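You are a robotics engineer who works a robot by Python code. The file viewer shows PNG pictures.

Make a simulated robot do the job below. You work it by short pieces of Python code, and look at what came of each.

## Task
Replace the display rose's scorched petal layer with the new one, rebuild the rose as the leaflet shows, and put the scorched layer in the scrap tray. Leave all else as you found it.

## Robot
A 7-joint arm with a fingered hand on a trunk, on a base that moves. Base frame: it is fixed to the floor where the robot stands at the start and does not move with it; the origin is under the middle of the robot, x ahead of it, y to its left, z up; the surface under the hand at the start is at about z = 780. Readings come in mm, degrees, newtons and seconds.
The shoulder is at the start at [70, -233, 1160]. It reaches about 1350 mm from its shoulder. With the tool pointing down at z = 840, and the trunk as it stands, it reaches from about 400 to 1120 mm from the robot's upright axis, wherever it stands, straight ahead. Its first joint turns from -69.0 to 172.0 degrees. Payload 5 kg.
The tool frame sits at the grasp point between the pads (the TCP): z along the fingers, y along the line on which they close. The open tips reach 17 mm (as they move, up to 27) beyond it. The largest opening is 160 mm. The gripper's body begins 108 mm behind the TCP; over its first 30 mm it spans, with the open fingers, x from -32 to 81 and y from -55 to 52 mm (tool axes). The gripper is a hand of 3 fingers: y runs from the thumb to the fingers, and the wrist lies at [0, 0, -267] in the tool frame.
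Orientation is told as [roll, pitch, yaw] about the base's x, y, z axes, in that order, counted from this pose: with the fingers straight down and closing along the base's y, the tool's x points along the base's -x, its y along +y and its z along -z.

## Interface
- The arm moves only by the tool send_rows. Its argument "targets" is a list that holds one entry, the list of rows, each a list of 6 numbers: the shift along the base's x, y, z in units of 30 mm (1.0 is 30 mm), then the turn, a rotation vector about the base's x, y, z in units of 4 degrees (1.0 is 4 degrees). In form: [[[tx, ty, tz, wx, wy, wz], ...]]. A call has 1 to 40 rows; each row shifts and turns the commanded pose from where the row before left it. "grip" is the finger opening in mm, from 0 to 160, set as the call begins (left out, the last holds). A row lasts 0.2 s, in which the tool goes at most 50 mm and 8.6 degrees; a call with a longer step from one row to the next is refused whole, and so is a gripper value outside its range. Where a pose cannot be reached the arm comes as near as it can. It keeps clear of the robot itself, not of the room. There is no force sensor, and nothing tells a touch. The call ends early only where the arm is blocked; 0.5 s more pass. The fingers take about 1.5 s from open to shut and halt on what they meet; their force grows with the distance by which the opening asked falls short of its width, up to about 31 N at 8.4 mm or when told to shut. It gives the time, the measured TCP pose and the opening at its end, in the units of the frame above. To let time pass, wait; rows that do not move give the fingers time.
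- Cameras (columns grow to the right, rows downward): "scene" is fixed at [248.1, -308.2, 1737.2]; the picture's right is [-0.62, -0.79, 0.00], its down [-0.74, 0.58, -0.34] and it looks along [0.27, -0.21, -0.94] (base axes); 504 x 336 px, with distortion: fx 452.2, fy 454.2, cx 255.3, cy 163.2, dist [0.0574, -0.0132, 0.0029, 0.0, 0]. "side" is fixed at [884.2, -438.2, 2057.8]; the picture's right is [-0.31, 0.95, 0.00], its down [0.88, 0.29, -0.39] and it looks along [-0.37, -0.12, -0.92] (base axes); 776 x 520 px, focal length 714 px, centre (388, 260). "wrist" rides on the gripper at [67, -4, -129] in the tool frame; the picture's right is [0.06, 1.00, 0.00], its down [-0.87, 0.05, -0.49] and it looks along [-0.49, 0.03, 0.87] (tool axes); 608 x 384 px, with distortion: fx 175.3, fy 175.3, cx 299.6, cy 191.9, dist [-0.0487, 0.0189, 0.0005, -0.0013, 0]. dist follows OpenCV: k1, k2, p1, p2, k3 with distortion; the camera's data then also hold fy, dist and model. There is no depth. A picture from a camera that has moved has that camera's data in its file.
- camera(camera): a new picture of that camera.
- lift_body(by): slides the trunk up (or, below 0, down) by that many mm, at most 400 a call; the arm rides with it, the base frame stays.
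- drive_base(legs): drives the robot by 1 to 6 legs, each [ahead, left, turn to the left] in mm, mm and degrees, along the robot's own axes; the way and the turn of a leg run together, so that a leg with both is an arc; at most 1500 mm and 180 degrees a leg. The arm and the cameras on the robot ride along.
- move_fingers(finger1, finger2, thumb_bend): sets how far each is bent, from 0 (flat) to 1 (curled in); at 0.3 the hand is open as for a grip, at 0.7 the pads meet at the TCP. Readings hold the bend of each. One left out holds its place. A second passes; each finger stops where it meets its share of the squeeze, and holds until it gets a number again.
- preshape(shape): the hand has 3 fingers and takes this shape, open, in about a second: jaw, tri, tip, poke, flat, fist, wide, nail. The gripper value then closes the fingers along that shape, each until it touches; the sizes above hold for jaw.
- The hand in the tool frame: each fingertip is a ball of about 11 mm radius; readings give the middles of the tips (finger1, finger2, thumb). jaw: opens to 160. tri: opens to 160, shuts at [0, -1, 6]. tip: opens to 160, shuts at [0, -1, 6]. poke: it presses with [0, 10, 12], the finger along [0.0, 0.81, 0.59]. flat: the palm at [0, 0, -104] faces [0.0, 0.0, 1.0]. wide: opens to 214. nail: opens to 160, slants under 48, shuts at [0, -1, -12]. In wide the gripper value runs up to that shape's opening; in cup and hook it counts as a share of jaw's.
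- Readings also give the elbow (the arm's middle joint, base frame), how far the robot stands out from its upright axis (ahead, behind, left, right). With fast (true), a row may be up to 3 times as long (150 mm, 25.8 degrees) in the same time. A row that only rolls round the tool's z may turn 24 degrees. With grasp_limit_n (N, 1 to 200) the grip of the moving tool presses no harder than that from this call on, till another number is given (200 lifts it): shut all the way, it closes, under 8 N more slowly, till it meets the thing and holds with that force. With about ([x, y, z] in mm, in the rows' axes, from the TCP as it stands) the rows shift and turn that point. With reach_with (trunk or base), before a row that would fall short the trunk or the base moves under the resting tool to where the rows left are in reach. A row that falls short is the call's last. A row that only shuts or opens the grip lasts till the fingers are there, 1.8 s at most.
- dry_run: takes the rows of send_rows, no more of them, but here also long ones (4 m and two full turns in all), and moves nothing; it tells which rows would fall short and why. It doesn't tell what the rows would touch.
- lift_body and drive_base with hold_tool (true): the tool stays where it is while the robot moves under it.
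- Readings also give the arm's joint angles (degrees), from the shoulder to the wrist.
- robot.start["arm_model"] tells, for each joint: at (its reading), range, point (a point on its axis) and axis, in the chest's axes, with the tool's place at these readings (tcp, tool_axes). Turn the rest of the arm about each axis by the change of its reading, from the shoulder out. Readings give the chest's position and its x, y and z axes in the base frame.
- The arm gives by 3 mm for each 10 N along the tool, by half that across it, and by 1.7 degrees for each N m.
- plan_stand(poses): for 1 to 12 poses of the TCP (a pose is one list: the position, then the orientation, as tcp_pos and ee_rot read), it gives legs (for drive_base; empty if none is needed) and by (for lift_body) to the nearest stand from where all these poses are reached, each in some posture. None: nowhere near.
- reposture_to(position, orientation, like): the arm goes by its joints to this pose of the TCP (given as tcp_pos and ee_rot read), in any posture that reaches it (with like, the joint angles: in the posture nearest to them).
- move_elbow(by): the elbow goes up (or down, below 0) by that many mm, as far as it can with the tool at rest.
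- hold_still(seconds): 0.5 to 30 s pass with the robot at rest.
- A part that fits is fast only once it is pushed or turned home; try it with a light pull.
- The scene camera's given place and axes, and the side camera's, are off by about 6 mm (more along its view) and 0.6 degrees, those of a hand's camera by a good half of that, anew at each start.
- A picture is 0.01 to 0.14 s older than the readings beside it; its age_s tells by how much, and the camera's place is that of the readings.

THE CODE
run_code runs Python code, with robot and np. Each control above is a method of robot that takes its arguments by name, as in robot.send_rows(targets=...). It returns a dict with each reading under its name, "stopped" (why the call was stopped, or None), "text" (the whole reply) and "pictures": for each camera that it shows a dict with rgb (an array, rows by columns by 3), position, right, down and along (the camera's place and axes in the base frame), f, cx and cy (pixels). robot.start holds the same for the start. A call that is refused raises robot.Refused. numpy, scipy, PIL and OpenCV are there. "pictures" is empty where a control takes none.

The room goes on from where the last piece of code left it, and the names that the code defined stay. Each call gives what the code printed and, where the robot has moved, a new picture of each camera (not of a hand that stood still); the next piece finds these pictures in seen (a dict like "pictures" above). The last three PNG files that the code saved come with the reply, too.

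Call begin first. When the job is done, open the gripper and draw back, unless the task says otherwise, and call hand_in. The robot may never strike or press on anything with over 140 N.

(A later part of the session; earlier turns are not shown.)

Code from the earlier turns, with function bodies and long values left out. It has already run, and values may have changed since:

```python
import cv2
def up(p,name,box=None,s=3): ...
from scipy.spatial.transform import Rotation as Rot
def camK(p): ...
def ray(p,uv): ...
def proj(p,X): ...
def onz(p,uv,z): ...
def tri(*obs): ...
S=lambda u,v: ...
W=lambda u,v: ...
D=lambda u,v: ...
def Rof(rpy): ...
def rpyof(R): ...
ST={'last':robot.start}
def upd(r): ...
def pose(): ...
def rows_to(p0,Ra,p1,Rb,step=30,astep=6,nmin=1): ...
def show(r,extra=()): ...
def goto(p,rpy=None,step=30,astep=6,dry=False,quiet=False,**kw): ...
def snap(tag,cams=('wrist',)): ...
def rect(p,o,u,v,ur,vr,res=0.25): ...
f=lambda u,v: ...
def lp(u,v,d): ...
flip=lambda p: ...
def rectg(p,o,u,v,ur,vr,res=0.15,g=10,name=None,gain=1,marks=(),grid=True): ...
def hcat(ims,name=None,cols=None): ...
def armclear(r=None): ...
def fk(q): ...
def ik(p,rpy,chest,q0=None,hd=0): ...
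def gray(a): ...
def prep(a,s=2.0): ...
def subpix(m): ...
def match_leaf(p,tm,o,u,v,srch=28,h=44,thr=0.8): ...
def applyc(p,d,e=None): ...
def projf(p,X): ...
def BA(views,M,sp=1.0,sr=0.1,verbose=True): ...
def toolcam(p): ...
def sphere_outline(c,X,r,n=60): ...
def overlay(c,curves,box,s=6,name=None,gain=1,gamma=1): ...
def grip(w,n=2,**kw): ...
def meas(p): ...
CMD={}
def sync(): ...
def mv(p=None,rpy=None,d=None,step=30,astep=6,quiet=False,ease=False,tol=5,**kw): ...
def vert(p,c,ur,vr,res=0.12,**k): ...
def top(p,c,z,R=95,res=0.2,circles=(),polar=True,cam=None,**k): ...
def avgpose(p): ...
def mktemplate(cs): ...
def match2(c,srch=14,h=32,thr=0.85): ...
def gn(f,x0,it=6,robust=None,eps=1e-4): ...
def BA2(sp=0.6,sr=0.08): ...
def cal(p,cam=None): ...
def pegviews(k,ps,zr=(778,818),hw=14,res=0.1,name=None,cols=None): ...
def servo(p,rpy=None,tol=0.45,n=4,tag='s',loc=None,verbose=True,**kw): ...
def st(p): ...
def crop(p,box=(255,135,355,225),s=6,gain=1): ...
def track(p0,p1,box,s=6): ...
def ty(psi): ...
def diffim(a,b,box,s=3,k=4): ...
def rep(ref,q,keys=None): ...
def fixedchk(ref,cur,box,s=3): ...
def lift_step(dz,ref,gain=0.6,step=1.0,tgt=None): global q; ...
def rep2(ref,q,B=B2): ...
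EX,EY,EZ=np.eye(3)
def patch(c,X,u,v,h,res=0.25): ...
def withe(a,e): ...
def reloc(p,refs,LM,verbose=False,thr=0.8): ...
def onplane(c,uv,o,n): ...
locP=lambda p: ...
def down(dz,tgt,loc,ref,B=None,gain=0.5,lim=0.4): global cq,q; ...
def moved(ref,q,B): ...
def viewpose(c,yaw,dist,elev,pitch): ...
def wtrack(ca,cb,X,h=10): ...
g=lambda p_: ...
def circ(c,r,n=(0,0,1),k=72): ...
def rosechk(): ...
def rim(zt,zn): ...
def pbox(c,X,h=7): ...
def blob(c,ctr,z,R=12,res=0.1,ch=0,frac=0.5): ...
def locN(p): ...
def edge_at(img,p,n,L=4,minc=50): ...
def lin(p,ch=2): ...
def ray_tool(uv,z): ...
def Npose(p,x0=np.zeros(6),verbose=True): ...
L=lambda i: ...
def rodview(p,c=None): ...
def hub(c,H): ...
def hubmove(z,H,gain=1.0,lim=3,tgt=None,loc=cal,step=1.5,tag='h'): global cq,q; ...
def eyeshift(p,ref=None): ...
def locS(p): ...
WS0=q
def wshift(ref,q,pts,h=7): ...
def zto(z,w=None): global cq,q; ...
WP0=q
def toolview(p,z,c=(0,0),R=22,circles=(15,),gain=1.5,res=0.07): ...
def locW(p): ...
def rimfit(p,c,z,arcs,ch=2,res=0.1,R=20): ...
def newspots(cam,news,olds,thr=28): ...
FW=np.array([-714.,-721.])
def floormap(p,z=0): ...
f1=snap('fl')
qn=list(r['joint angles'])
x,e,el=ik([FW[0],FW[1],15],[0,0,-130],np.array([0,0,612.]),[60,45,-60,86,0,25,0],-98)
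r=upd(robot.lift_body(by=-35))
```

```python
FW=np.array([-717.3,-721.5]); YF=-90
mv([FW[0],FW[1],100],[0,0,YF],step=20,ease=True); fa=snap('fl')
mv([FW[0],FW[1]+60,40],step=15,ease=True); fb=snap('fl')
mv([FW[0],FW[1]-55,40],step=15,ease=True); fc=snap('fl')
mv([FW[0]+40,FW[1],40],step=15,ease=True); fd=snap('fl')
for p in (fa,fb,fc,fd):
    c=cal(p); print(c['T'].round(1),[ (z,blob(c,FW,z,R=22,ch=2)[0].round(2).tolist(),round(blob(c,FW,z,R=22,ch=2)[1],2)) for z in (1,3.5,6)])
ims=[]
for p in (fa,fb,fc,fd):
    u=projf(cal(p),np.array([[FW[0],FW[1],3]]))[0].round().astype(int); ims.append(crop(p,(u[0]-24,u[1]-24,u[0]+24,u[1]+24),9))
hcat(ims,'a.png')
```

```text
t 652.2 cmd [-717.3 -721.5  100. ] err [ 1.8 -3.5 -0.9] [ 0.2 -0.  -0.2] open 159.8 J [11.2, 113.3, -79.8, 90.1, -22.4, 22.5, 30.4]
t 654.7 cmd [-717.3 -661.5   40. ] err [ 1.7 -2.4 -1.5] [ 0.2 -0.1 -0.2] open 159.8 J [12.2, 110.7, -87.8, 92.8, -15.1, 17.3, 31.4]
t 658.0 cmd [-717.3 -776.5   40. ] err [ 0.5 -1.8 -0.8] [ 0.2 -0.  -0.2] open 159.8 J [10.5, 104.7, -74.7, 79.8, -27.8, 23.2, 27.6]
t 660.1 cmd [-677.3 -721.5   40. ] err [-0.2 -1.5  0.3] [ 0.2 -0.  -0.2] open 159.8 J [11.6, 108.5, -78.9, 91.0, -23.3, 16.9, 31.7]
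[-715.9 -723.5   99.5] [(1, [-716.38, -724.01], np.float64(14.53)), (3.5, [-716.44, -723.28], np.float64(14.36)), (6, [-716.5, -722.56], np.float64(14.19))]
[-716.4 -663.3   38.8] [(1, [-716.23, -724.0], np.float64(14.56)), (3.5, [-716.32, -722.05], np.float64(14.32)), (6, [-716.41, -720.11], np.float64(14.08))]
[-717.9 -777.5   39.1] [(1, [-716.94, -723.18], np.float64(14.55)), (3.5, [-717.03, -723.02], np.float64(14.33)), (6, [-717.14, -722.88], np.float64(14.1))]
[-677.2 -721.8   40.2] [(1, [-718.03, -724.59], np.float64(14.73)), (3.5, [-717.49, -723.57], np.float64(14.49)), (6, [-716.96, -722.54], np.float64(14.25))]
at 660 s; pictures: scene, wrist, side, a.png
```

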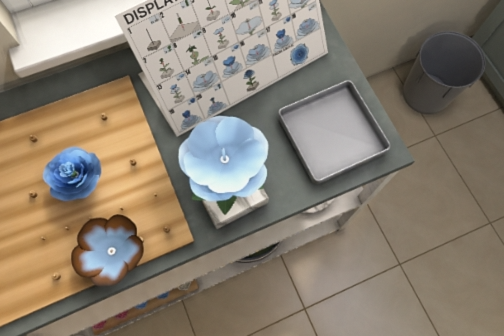

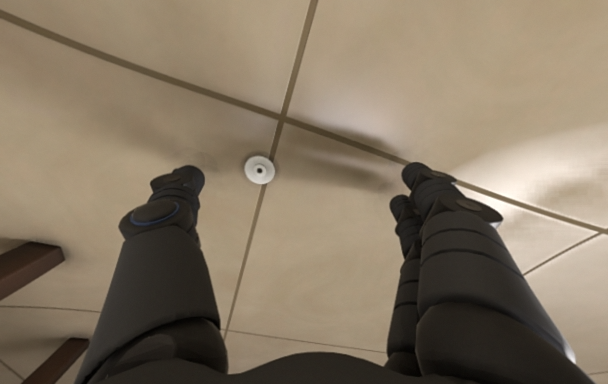

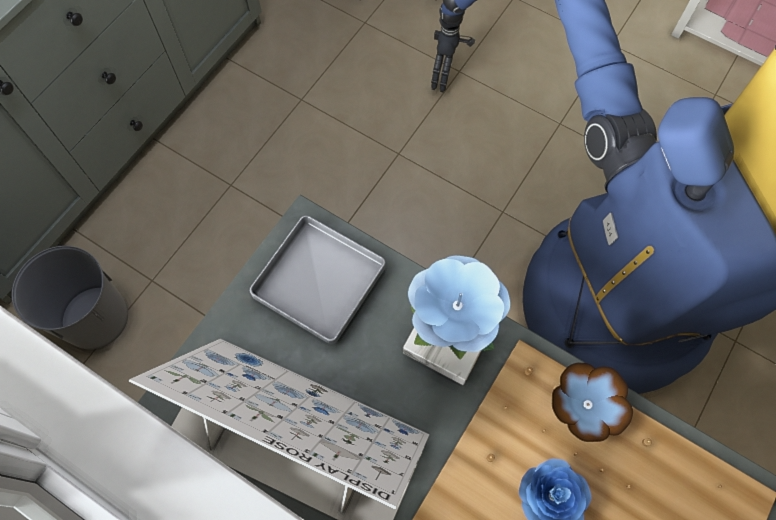

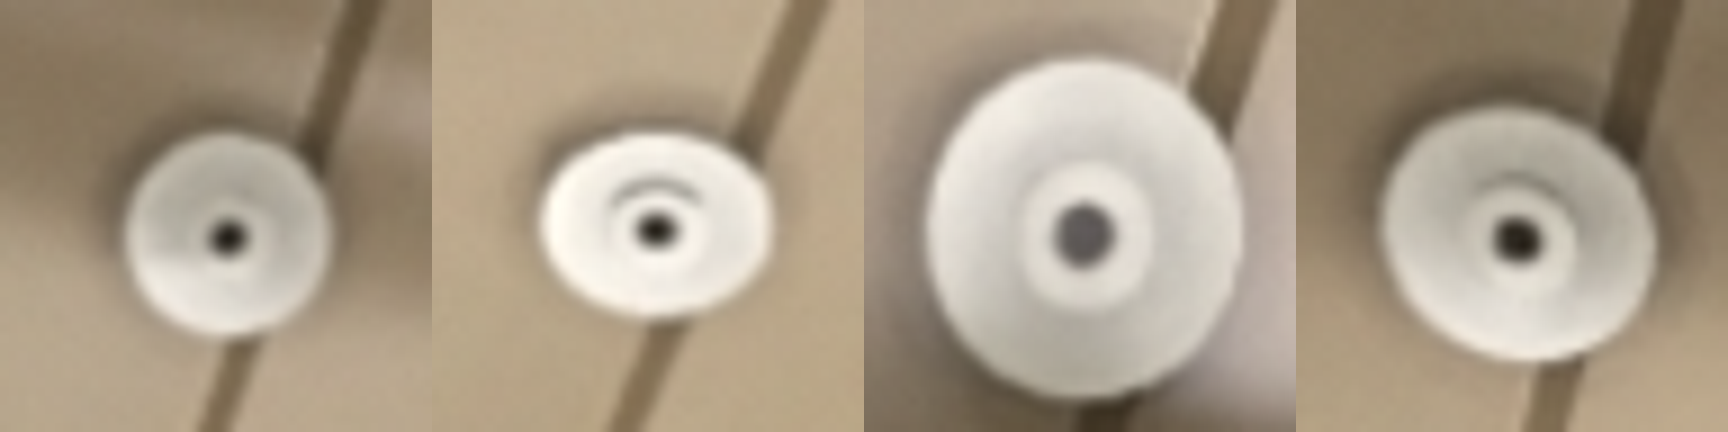

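```python
X0=np.array(onz(cal(fd),(282,119),0)); print(X0)
for z in (-3,-1.5,0,1.5):
    X=np.array(onz(cal(fd),(282,119),z)); out=[]
    for p in (fa,fb,fc):
        t=patch(cal(fd),X,EX,EY,17)[20:-20,20:-20]; s=patch(cal(p),X,EX,EY,17); r=subpix(cv2.matchTemplate(s,t,cv2.TM_CCOEFF_NORMED))
        out.append(None if r is None else np.round([(r[0]-20)*.25,(20-r[1])*.25,r[2]],2).tolist())
    print(z,out)
FW=np.array([-716.8,-723.3]); ZR=2.5
def locF(p):
    c=dict(cal(p)); b=blob(c,FW,ZR,R=18.5,ch=2); d=np.r_[FW-b[0],0]
    c['T']=c['T']+d; c['position']=c['position']+d; c['b']=b; return c
grip(30,8,grasp_limit_n=30)
q=snap('fl'); cq=cal(q); e=FW-cq['T'][:2]
mv(d=[e[0],e[1],30-cq['T'][2]],rpy=Rot.from_rotvec(np.radians([-0.15,0,0.2])).as_matrix()@CMD['R'],step=8,ease=True,quiet=True)
q=servo([FW[0],FW[1],24],None,tol=0.5,n=3,loc=locF,step=1.5); cq=locF(q); print(cq['b'],CMD['p']-cal(q)['T'])
F0=q; hcat([crop(q,(255,125,355,225),7),crop(WS0,(255,125,355,225),7)],'a.png')
```

```text
[-696.42 -676.2     0.  ]
-3 [[1.59, -0.26, 0.97], [1.69, 0.07, 0.96], [0.98, 0.84, 0.98]]
-1.5 [[1.29, -0.31, 0.97], [1.32, 0.6, 0.96], [0.61, 0.32, 0.98]]
0 [[0.99, -0.36, 0.97], [0.95, 1.14, 0.96], [0.23, -0.19, 0.98]]
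1.5 [[0.68, -0.41, 0.97], [0.57, 1.67, 0.96], [-0.15, -0.71, 0.98]]
  at [-716.47 -724.16   29.57] [  0.12  -0.4  -89.71] e [-0.33  0.86 -5.57] nm 0
  at [-716.17 -723.53   23.71] [  0.14  -0.39 -89.75] e [-0.63  0.23  0.29] nm 0
  at [-716.98 -722.99   23.91] [  0.17  -0.38 -89.68] e [ 0.18 -0.31  0.09] nm 0
(array([-717.23, -723.05]), np.float64(14.702647503600003), np.float64(0.19234312717692428)) [-0.2   1.06  0.57]
at 668 s; pictures: scene, wrist, side, a.png
```

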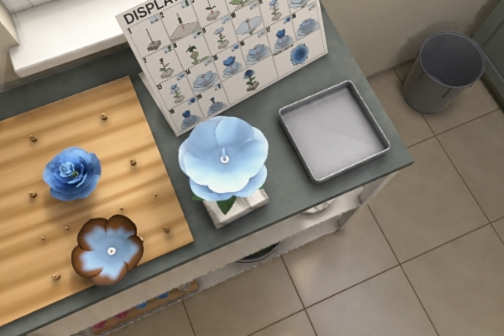

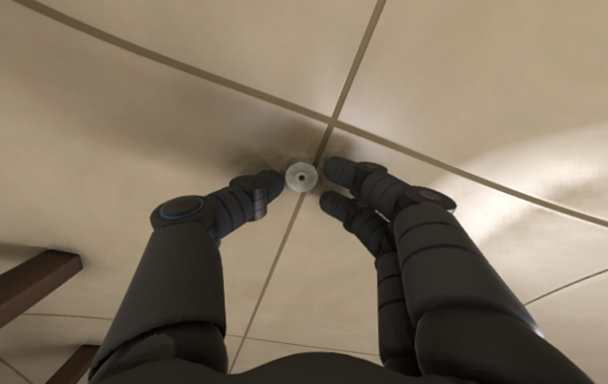

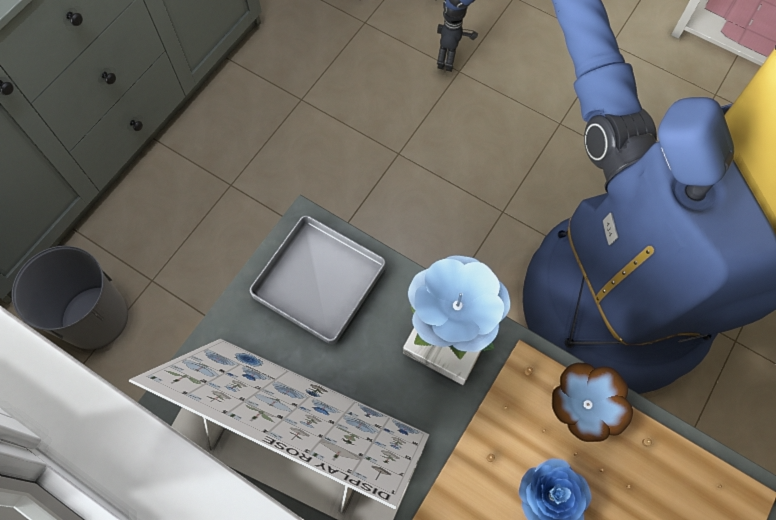

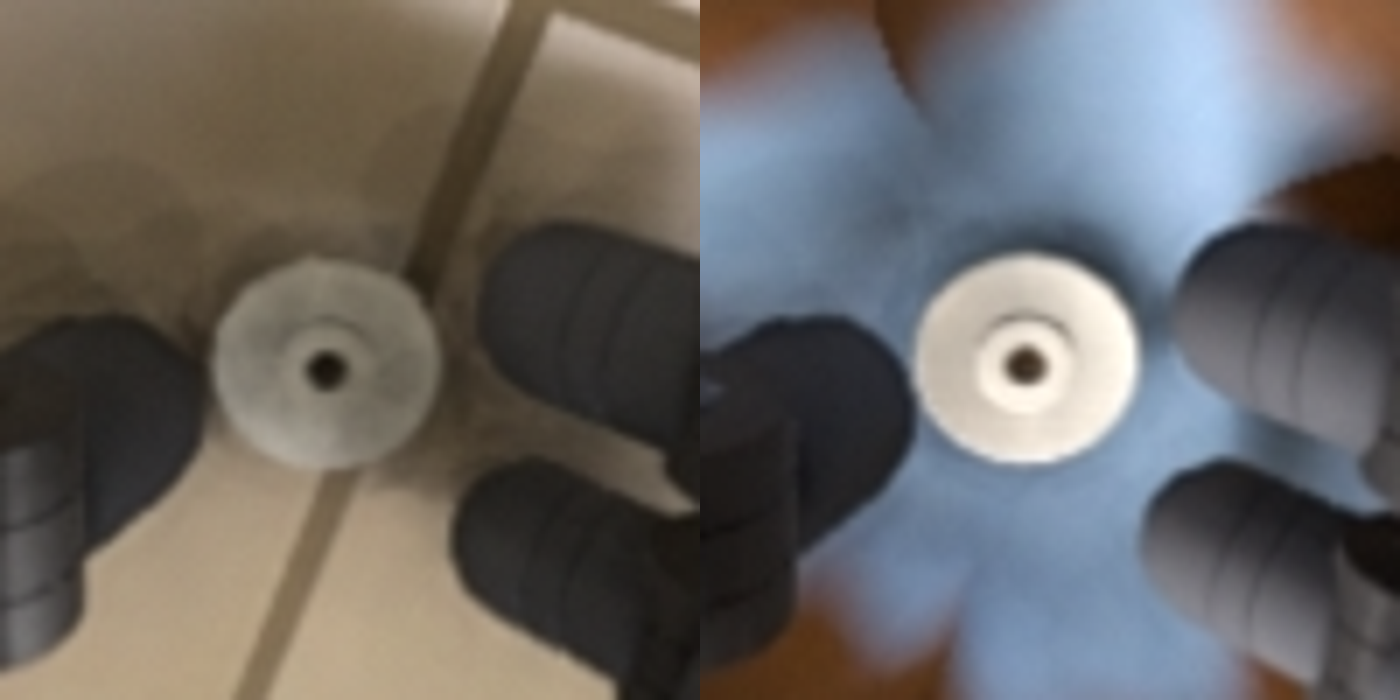

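```python
ims=[]
def zto(z,w=None):
    global q,cq
    if w is not None: grip(w,3,grasp_limit_n=5)
    if z is not None: mv(d=[0,0,z-cal(q)['T'][2]],step=0.8,quiet=True,tol=9)
    q=snap('wp'); cq=cal(q)
    print(cq['T'].round(2),'cmd-meas',(CMD['p']-cq['T']).round(1),ST['last']['opening'],ST['last']['fingertips']); ims.append(crop(q,(265,140,345,220),5,gain=1.5))
zto(21,18); zto(19); zto(17.8); zto(16.8)
hcat(ims,'a.png',cols=4)
```

```text
[-715.5  -721.81   21.01] cmd-meas [-2.1  0.1  0.6] 17.3 [[15.9, 18.3, 6.5], [-15.2, 20.5, 7.3], [0.5, -21.2, 5.1]]
[-715.92 -723.84   19.7 ] cmd-meas [-1.7  2.2 -0.1] 17.3 [[15.9, 18.3, 6.5], [-15.2, 20.5, 7.3], [0.5, -21.2, 5.1]]
[-716.68 -724.51   19.23] cmd-meas [-0.9  2.8 -1.6] 18.8 [[15.9, 18.3, 6.5], [-14.8, 20.0, 5.8], [0.7, -20.5, 4.5]]
[-717.02 -724.47   19.44] cmd-meas [-0.6  2.8 -4.2] 17.6 [[15.9, 18.3, 6.5], [-14.8, 20.0, 5.8], [0.1, -20.3, 5.2]]
at 673 s; pictures: scene, wrist, side, a.png
```

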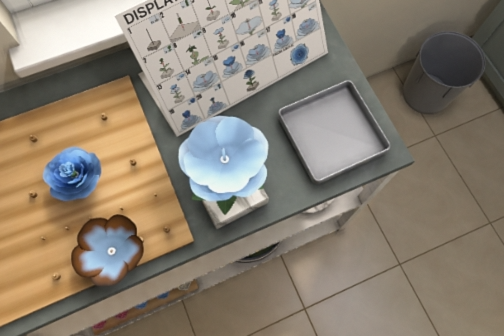

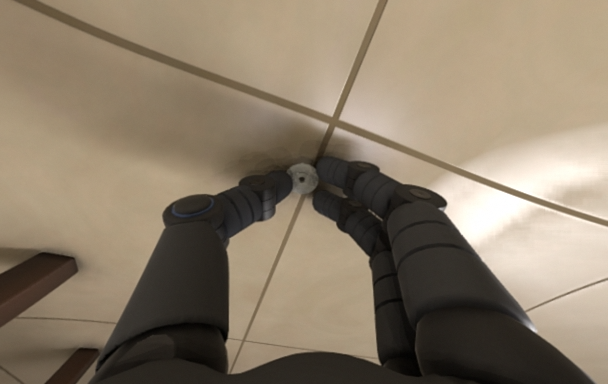

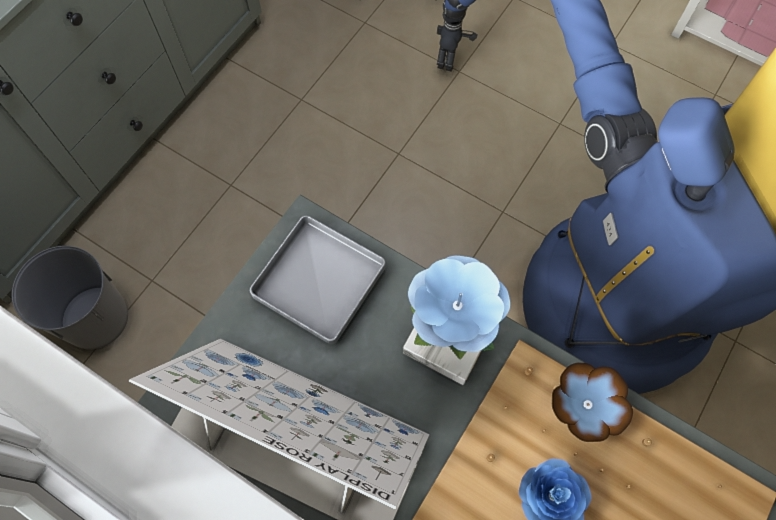

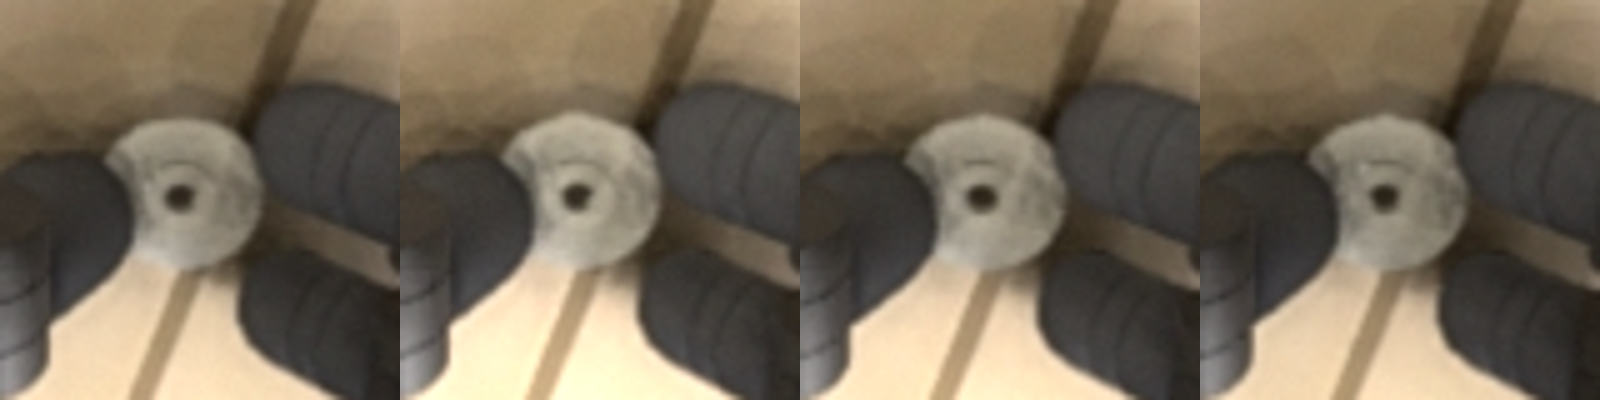

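```python
ims=[]
mv(d=[0,0,3.3],step=1.1,quiet=True,tol=9); zto(None)
zto(None,12); zto(None,7)
grip(0,5,grasp_limit_n=5); zto(None)
hcat(ims,'a.png',cols=4)
hcat([toolview(q,17,circles=(14.7,),gain=2),toolview(WP0,15.1,circles=(14.7,))],'b.png')
```

```text
[-716.83 -723.64   19.52] cmd-meas [-0.8  2.  -1. ] 19.6 [[15.3, 19.4, 7.0], [-14.8, 20.0, 5.8], [-0.2, -22.9, 4.8]]
[-717.16 -723.85   18.43] cmd-meas [-0.5  2.2  0.1] 10.9 [[14.8, 15.0, 5.9], [-14.6, 14.5, 5.3], [-0.4, -16.3, 4.3]]
[-717.25 -723.85   18.23] cmd-meas [-0.4  2.2  0.3] 7.4 [[15.6, 10.5, 5.4], [-14.6, 12.1, 4.8], [0.2, -12.2, 3.2]]
[-717.26 -723.85   18.33] cmd-meas [-0.4  2.2  0.2] 7.0 [[15.1, 9.6, 5.6], [-14.6, 12.1, 4.8], [0.2, -12.9, 3.7]]
at 678 s; pictures: scene, wrist, side, a.png, b.png
```

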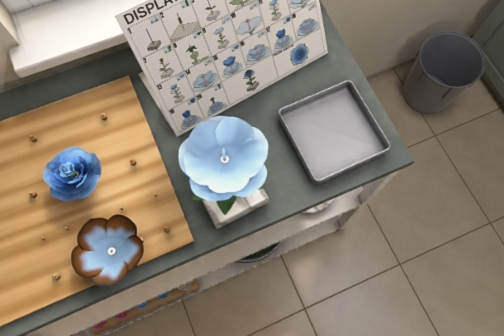

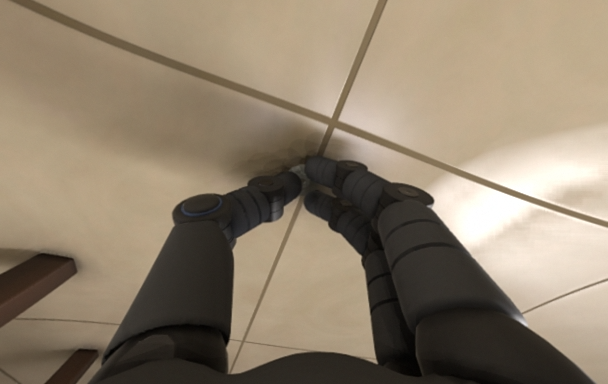

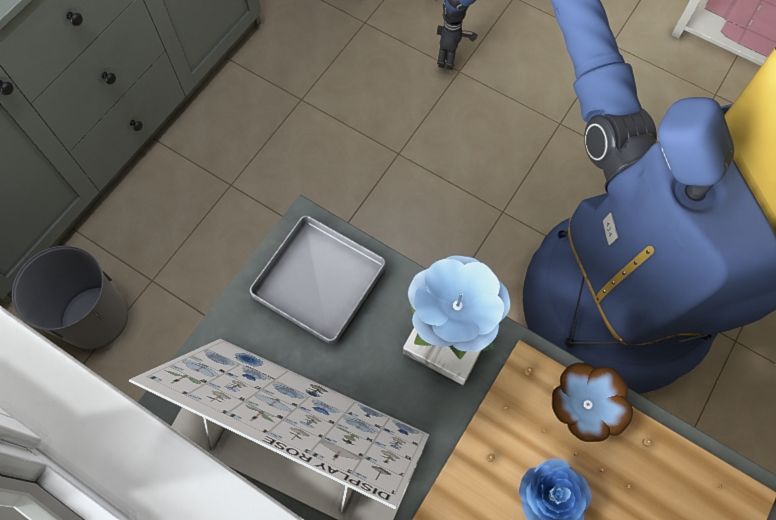

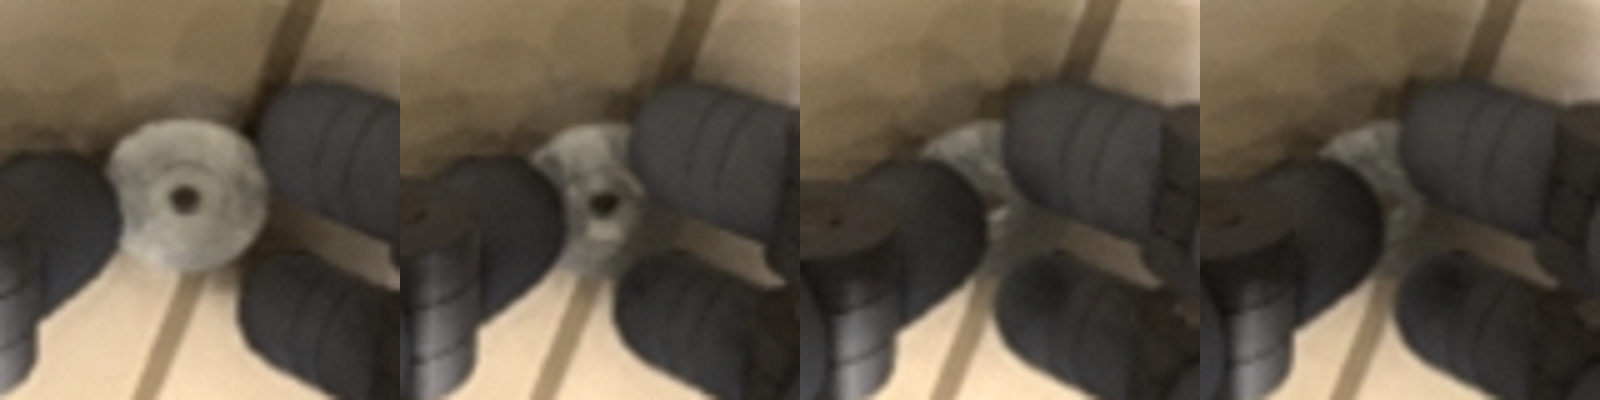

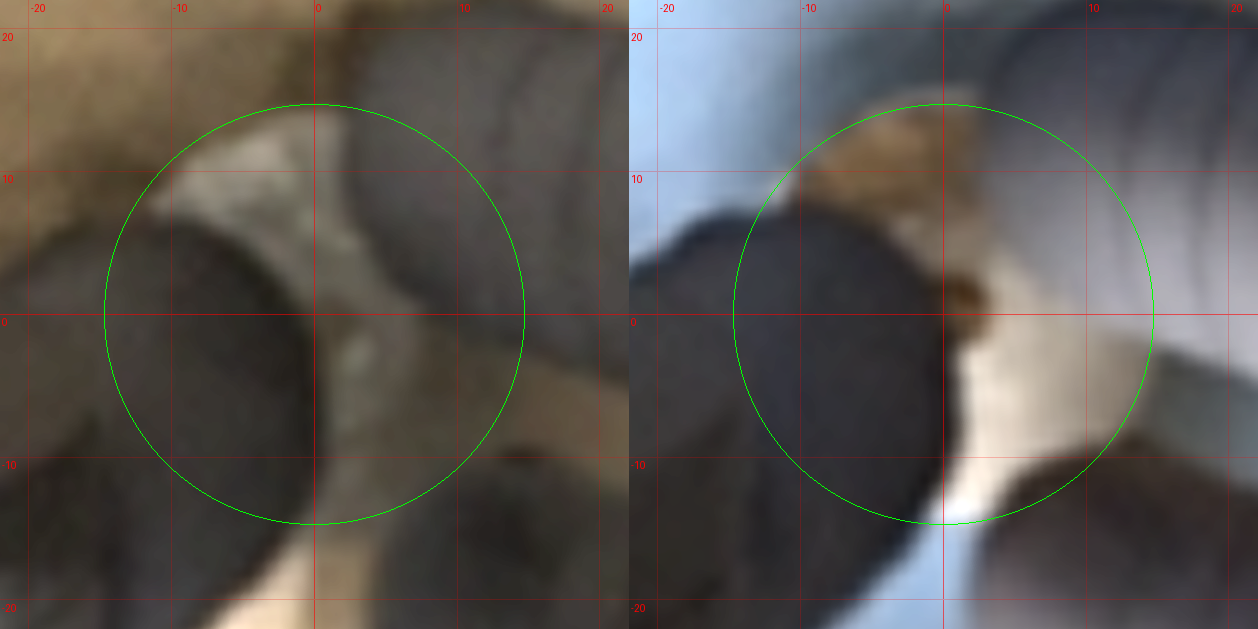

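```python
ims=[]
mv(d=[0,0,12],step=2,quiet=True,tol=9); q=snap('wl'); st(q); FH0=q; ims.append(toolview(q,16,circles=(14.7,),gain=2,res=0.1))
for k in range(3):
    upd(robot.hold_still(seconds=8)); q=snap('wl'); st(q); print('   ',track(FH0,q,(288,160,320,200),3)); ims.append(toolview(q,16,circles=(14.7,),gain=2,res=0.1))
hcat(ims,'a.png',cols=4)
```

```text
[-716.25 -723.01   30.78] [  0.11  -0.26 -89.7 ] nm 0 open 0.0 [[15.1, 5.7, 5.5], [-15.4, 5.8, 6.4], [0.9, -8.7, 3.1]] [0.72, 0.72, 0.7]
[-716.18 -722.84   30.32] [  0.12  -0.24 -89.7 ] nm 0 open 0.0 [[15.1, 5.7, 5.5], [-15.4, 5.8, 6.4], [0.9, -8.7, 3.1]] [0.72, 0.72, 0.7]
    [-0.01  0.06  0.99]
[-716.18 -722.84   30.37] [  0.12  -0.24 -89.69] nm 0 open 0.0 [[15.1, 5.7, 5.5], [-15.4, 5.8, 6.4], [0.9, -8.7, 3.1]] [0.72, 0.72, 0.7]
    [0.01 0.06 0.99]
[-716.18 -722.83   30.32] [  0.12  -0.24 -89.69] nm 0 open 0.0 [[15.1, 5.7, 5.5], [-15.4, 5.8, 6.4], [0.9, -8.7, 3.1]] [0.72, 0.72, 0.7]
    [-0.01  0.06  0.99]
at 704 s; pictures: scene, wrist, side, a.png
```

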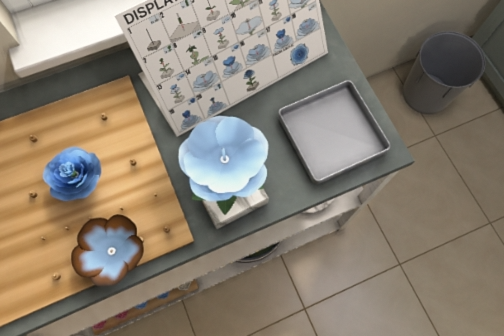

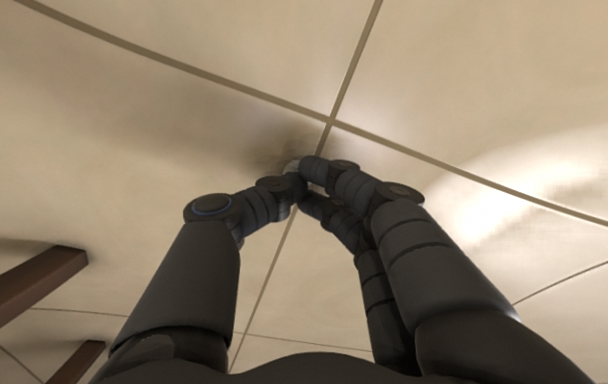

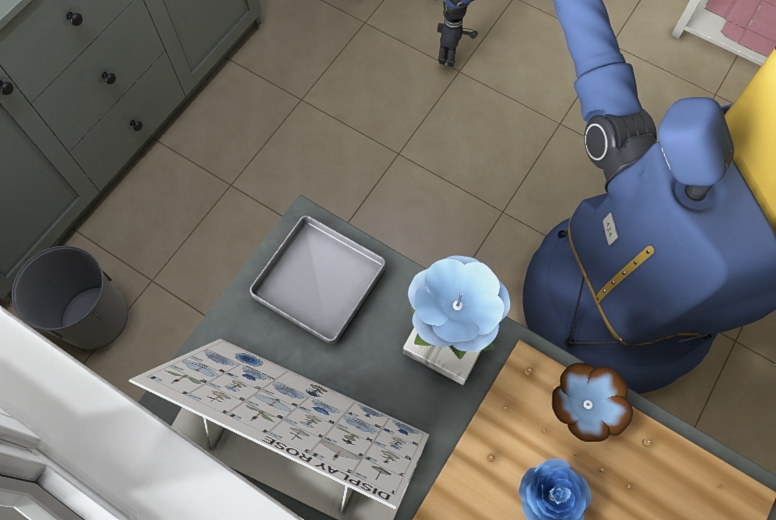

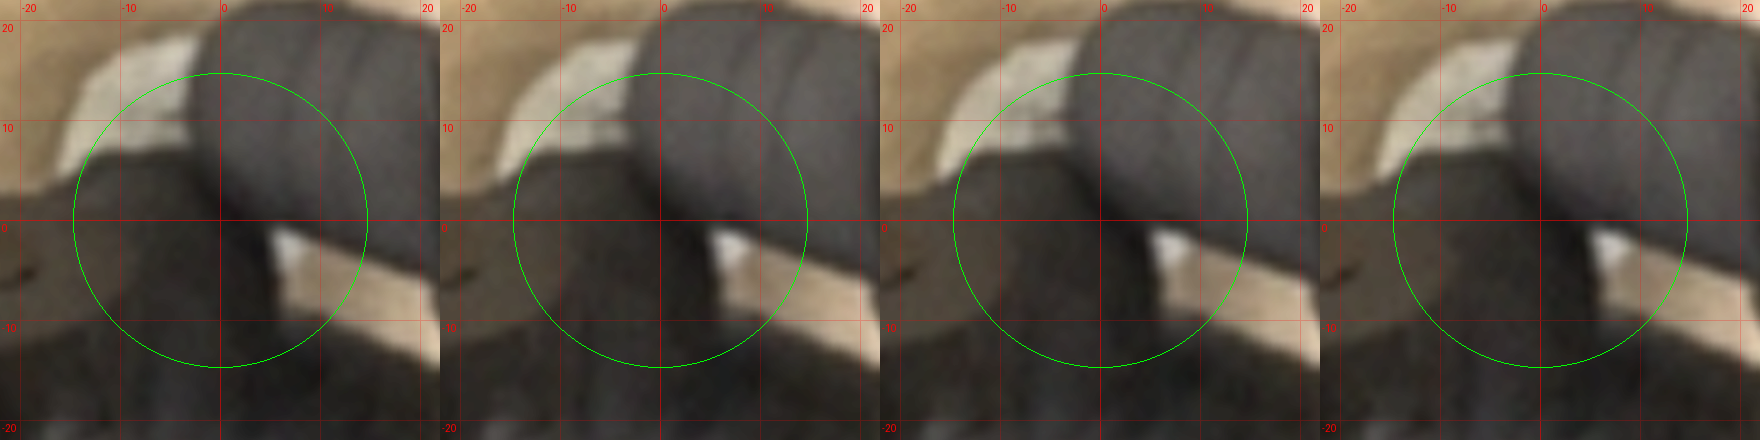

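```python
mv(d=[0,0,35],step=8,ease=True,quiet=True,tol=9)
r=upd(robot.preshape(shape='nail')); print(r['text'])
grip(42,10,grasp_limit_n=30); q=snap('fl'); st(q); print(ST['last']['text'])
b=blob(cal(q),FW,ZR,R=24,ch=2); print(b)
up(q,'a.png',(190,90,420,270),5)
```

```text
time_s: 707.0
tcp_pos: [-716.1, -724.3, 64.7]
ee_rot: [0.1, -0.3, -89.7]
opening: 159.1
shape: nail
bend: [0.35, 0.34, 0.32]
fingertips: [[15.1, 80.0, 9.5], [-14.1, 82.0, 9.0], [0.0, -87.0, 7.4]]
joint angles: [11.3, 110.4, -81.0, 88.4, -20.8, 21.0, 30.1]
elbow: [-606.6, -481.4, 781.1]
trunk travel left (down, up): [-13.0, 927.0]
robot x, y, heading: [-2.2, -0.4, -55.1]
stands out: [280.0, 280.0, 280.0, 1092.0]
chest position: [-2.9, -3.0, 622.0]
chest axes: [[0.5734, -0.8193, -0.0008], [0.8193, 0.5733, 0.0071], [-0.0054, -0.0048, 1.0]]
[-716.28 -724.01   65.36] [  0.05  -0.3  -89.73] nm 0 open 40.4 [[14.4, 30.6, -12.3], [-15.3, 30.9, -12.5], [-0.5, -32.5, -12.8]] [0.64, 0.64, 0.5]
time_s: 711.4
tcp_pos: [-716.1, -724.3, 64.7]
ee_rot: [0.1, -0.3, -89.7]
opening: 40.4
shape: nail
bend: [0.64, 0.64, 0.5]
fingertips: [[14.4, 30.6, -12.3], [-15.3, 30.9, -12.5], [-0.5, -32.5, -12.8]]
joint angles: [11.3, 110.4, -81.0, 88.4, -20.8, 21.0, 30.1]
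elbow: [-606.6, -481.4, 781.1]
joints allow a turn about the tool's z of: [160.0, -240.0]
trunk travel left (down, up): [-13.0, 927.0]
robot x, y, heading: [-2.2, -0.4, -55.1]
stands out: [280.0, 280.0, 280.0, 1086.0]
chest position: [-2.9, -3.0, 622.0]
chest axes: [[0.5734, -0.8193, -0.0008], [0.8193, 0.5733, 0.0071], [-0.0054, -0.0048, 1.0]]
(array([-718.65, -724.4 ]), np.float64(14.420765043050974), np.float64(0.19514755835060912))
at 711 s; pictures: scene, wrist, side, a.png
```

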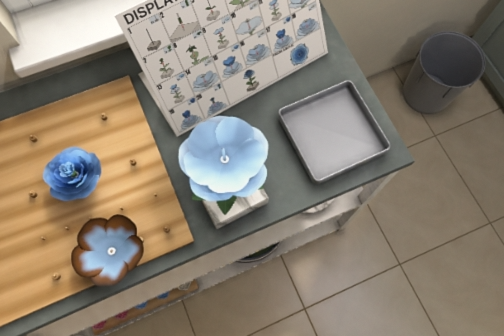

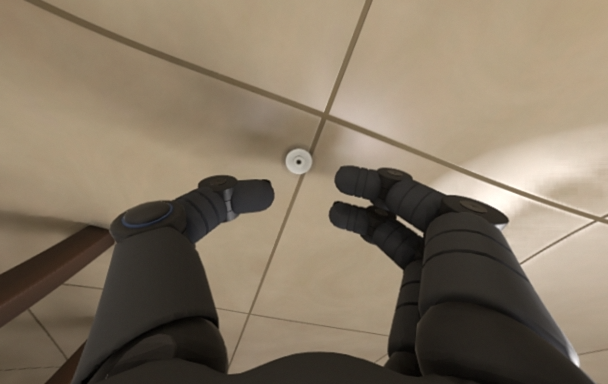

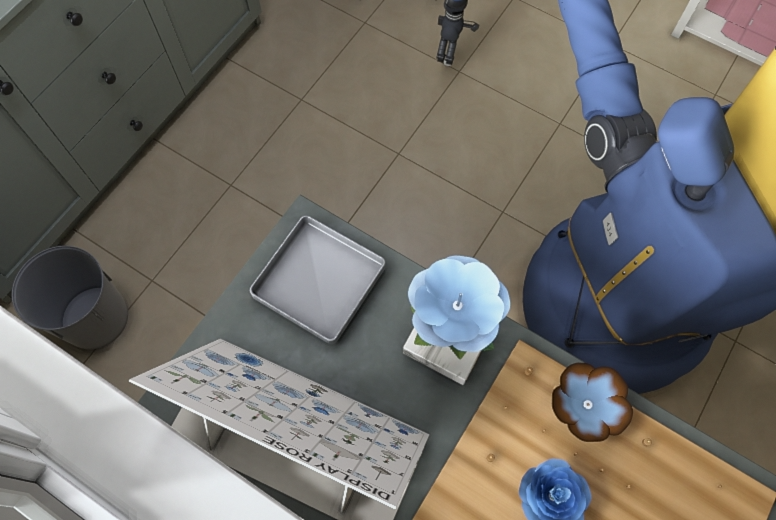

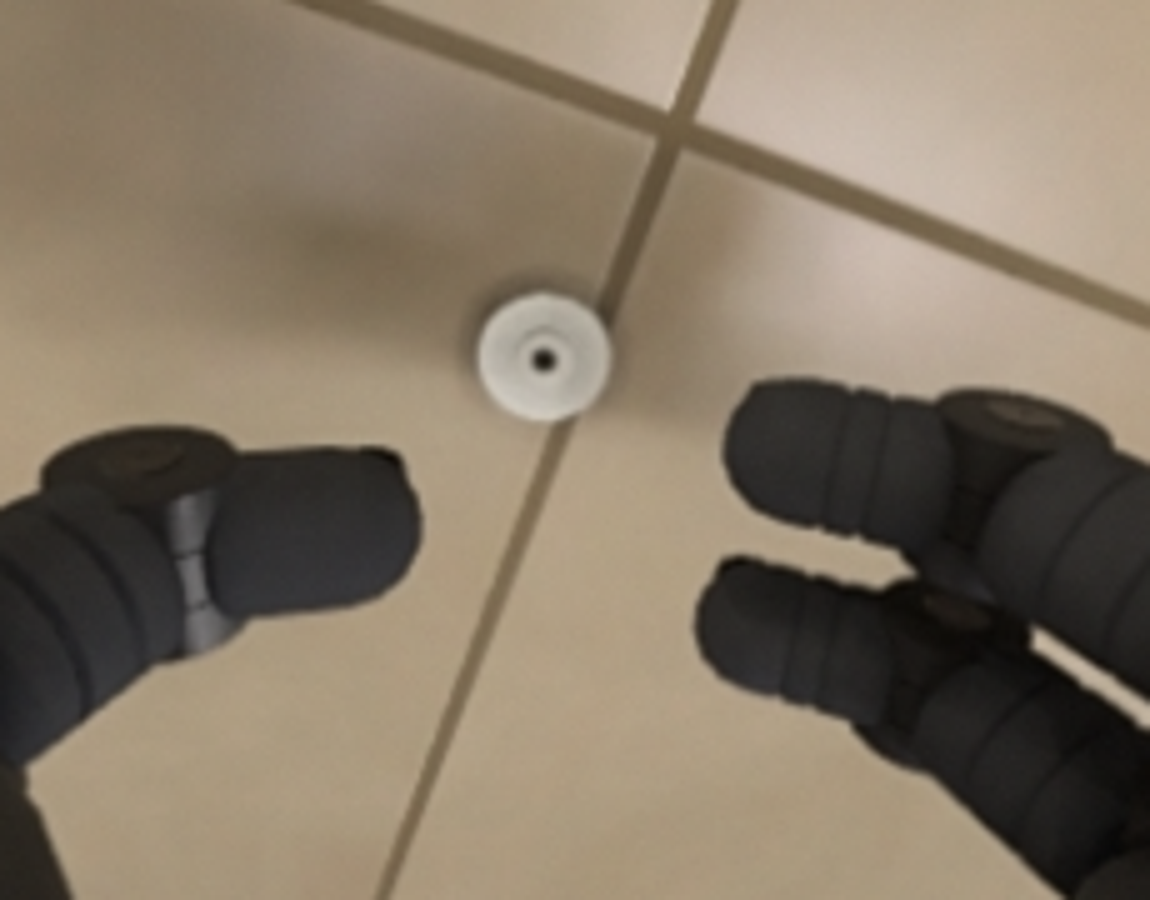

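```python
FW=np.array([-718.65,-724.4]); GF=FW-2.0*ty(YF)
cq=locF(q); e=GF-cq['T'][:2]
mv(d=[e[0],e[1],14-cq['T'][2]],step=8,ease=True,quiet=True)
q=servo([GF[0],GF[1],7],None,tol=0.6,n=3,loc=locF,step=1.5); cq=locF(q); print(cq['b'],CMD['p']-cal(q)['T'])
ims=[]; F1=q
lag0=CMD['p'][2]-cal(q)['T'][2]
for i in range(8):
    mv(d=[0,0,-1.3],step=0.7,quiet=True,tol=9); q=snap('wp'); cq=cal(q); lag=CMD['p'][2]-cq['T'][2]
    print(cq['T'].round(2),'lag',round(lag-lag0,1),ST['last']['opening'],ST['last']['fingertips'])
    if lag-lag0<-1.5: break
up(q,'a.png',(220,120,400,250),6)
```

```text
at [-720.68 -723.13   13.93] [  0.1   -0.26 -89.7 ] e [ 0.03 -1.27 -6.93] nm 0
  at [-720.19 -725.04    6.45] [  0.05  -0.3  -89.72] e [-0.46  0.64  0.55] nm 0
  at [-721.14 -724.25    7.01] [  0.1   -0.31 -89.7 ] e [ 0.49 -0.15 -0.01] nm 0
(array([-718.62, -724.07]), np.float64(14.649131570616454), np.float64(0.23646310679432342)) [-1.31  1.25  0.76]
[-721.48 -723.28    5.67] lag 0.0 40.4 [[14.4, 30.6, -12.3], [-15.3, 30.9, -12.5], [-0.5, -32.5, -12.8]]
[-721.24 -723.55    4.25] lag 0.2 40.4 [[14.4, 30.6, -12.3], [-15.3, 30.9, -12.5], [-0.5, -32.5, -12.8]]
[-722.24 -722.84    3.22] lag -0.1 40.4 [[14.4, 30.6, -12.3], [-15.3, 30.9, -12.5], [-0.5, -32.5, -12.8]]
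[-721.31 -722.59    1.9 ] lag -0.1 40.4 [[14.4, 30.6, -12.3], [-15.3, 30.9, -12.5], [-0.5, -32.5, -12.8]]
[-721.67 -723.19    1.3 ] lag -0.8 40.4 [[14.4, 30.6, -12.3], [-15.3, 30.9, -12.5], [-0.5, -32.5, -12.8]]
[-721.53 -723.28   -0.16] lag -0.6 40.4 [[14.4, 30.6, -12.3], [-15.3, 30.9, -12.5], [-0.5, -32.5, -12.8]]
[-721.75 -723.24   -1.4 ] lag -0.7 40.4 [[14.4, 30.6, -12.3], [-15.3, 30.9, -12.5], [-0.5, -32.5, -12.8]]
[-721.13 -722.78   -1.6 ] lag -1.8 41.6 [[14.4, 30.6, -12.3], [-15.3, 30.9, -12.5], [-0.5, -32.5, -12.8]]
at 721 s; pictures: scene, wrist, side, a.png
```

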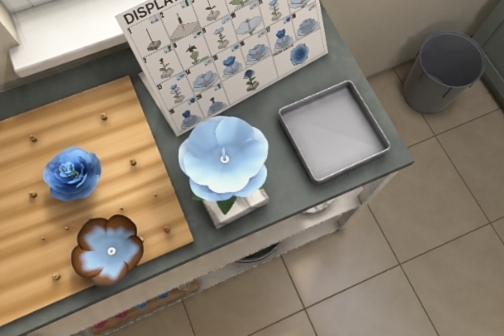

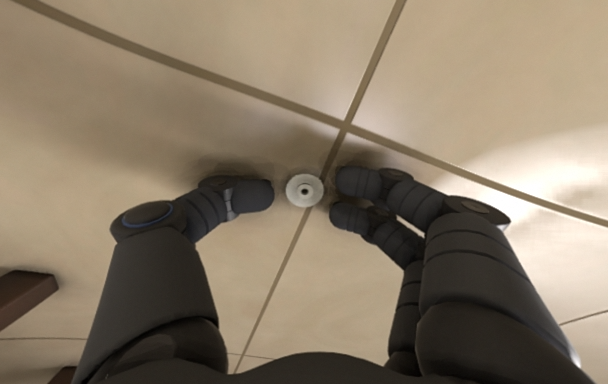

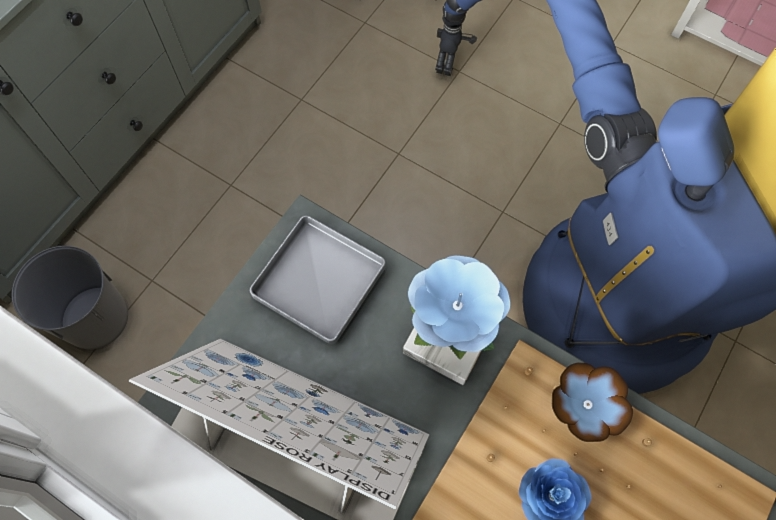

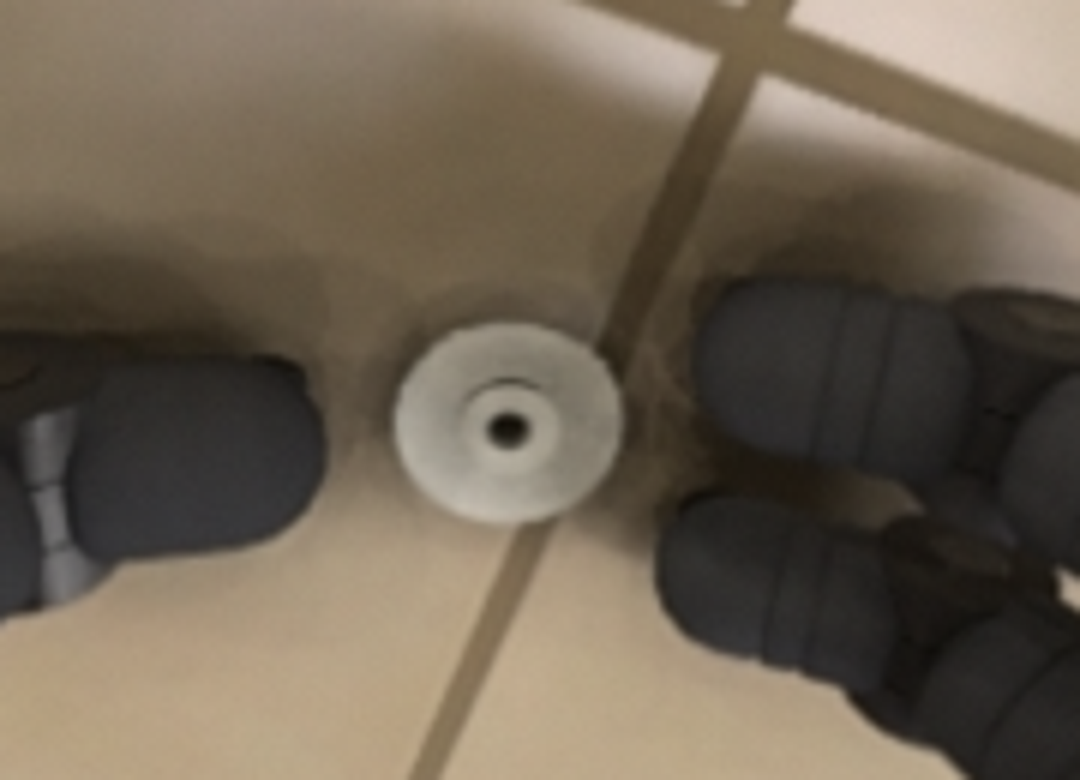

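```python
ims=[]
def wv(tag='wn'):
    global q,cq
    q=snap(tag); cq=cal(q); print(cq['T'].round(1),'lag',round(CMD['p'][2]-cq['T'][2],1),ST['last']['opening'],ST['last']['fingertips']); ims.append(toolview(q,-4,circles=(14.7,),gain=1.7,res=0.12,R=26))
grip(0,8,grasp_limit_n=5); wv()
mv(d=[0,0,16],step=4,quiet=True,tol=9); wv(); FH0=q
for k in range(2):
    upd(robot.hold_still(seconds=8)); wv(); print('   ',track(FH0,q,(288,172,320,208),3))
hcat(ims,'a.png',cols=4)
```

```text
[-722.3 -724.7   -1.3] lag -1.3 12.3 [[14.2, 13.9, -11.9], [-14.8, 13.9, -11.5], [-0.6, -21.1, -14.0]]
[-721.4 -723.9   12.7] lag 0.7 10.7 [[14.2, 13.9, -11.9], [-15.0, 12.4, -12.2], [-0.2, -20.5, -13.3]]
[-721.3 -723.8   12.2] lag 1.1 10.7 [[14.2, 13.9, -11.9], [-15.0, 12.4, -12.2], [-0.2, -20.5, -13.3]]
    [0.02 0.   1.  ]
[-721.3 -723.8   12.2] lag 1.1 10.7 [[14.2, 13.9, -11.9], [-15.0, 12.4, -12.2], [-0.2, -20.5, -13.3]]
    [0.02 0.01 1.  ]
at 740 s; pictures: scene, wrist, side, a.png
```

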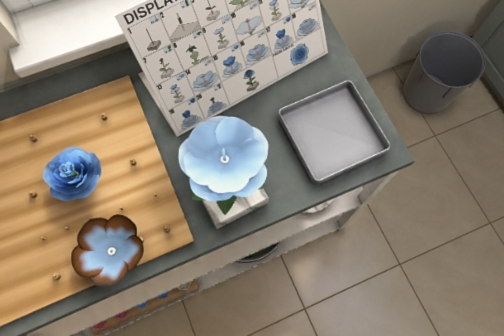

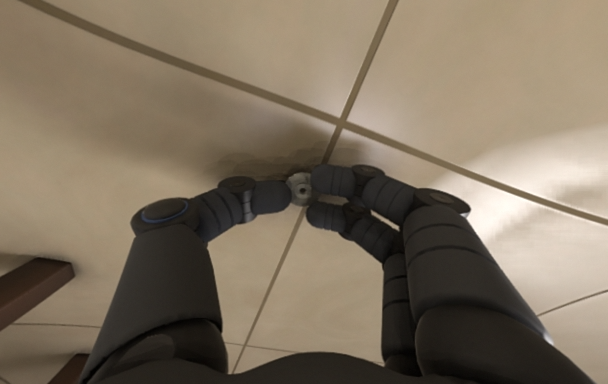

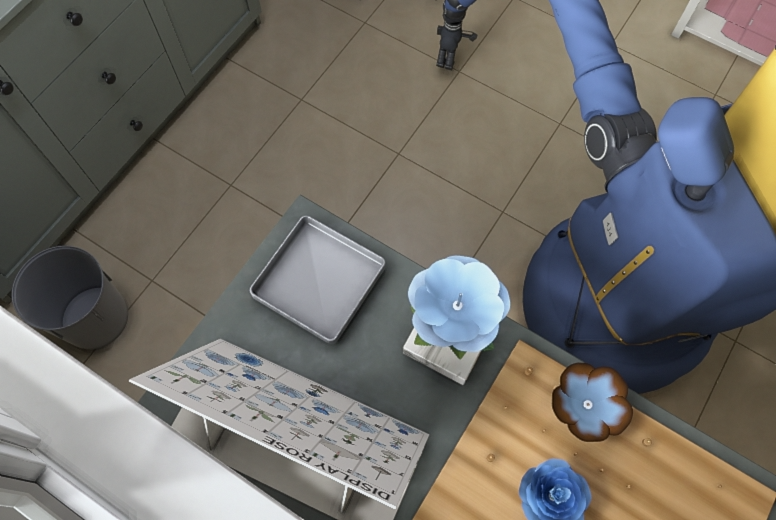

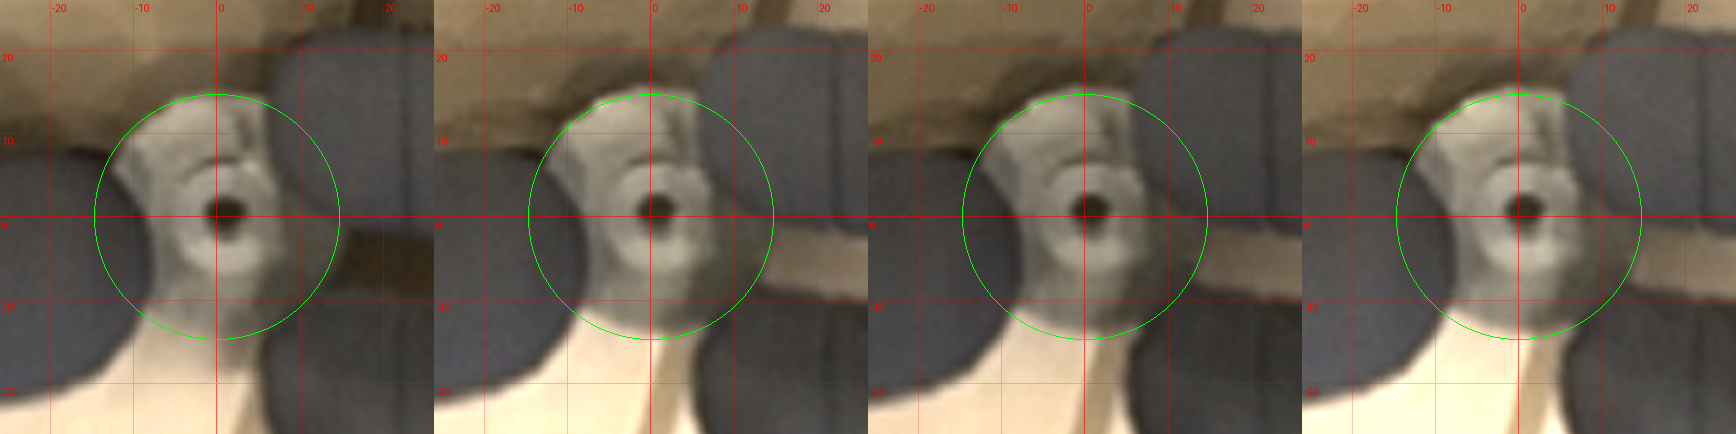

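```python
ims=[]
for d in ([90,50,10],[-60,40,0],[70,-30,10]):
    mv(d=d,step=18,ease=True,quiet=True,tol=9); wv(); print('   ',track(FH0,q,(293,178,315,202),3))
mv(rpy=[0,0,-65],ease=True,quiet=True,tol=9); wv(); print('   ',track(FH0,q,(293,178,315,202),3))
hcat(ims,'a.png',cols=4)
```

```text
[-632.1 -673.9   23.3] lag 0.1 10.6 [[14.2, 13.9, -11.9], [-15.0, 12.4, -12.2], [-0.2, -20.5, -13.3]]
    [-0.19  0.29  0.88]
[-692.4 -633.3   22.7] lag 0.7 10.6 [[14.2, 13.9, -11.9], [-15.0, 12.4, -12.2], [-0.2, -20.5, -13.3]]
    [0.04 0.19 0.89]
[-622.6 -663.6   33.5] lag -0.1 10.6 [[14.2, 13.9, -11.9], [-15.0, 12.4, -12.2], [-0.2, -20.5, -13.3]]
    None
[-620.9 -663.8   33.6] lag -0.2 10.6 [[14.2, 13.9, -11.9], [-15.0, 12.4, -12.2], [-0.2, -20.5, -13.3]]
    [-0.74  0.7   0.73]
at 749 s; pictures: scene, wrist, side, a.png
```

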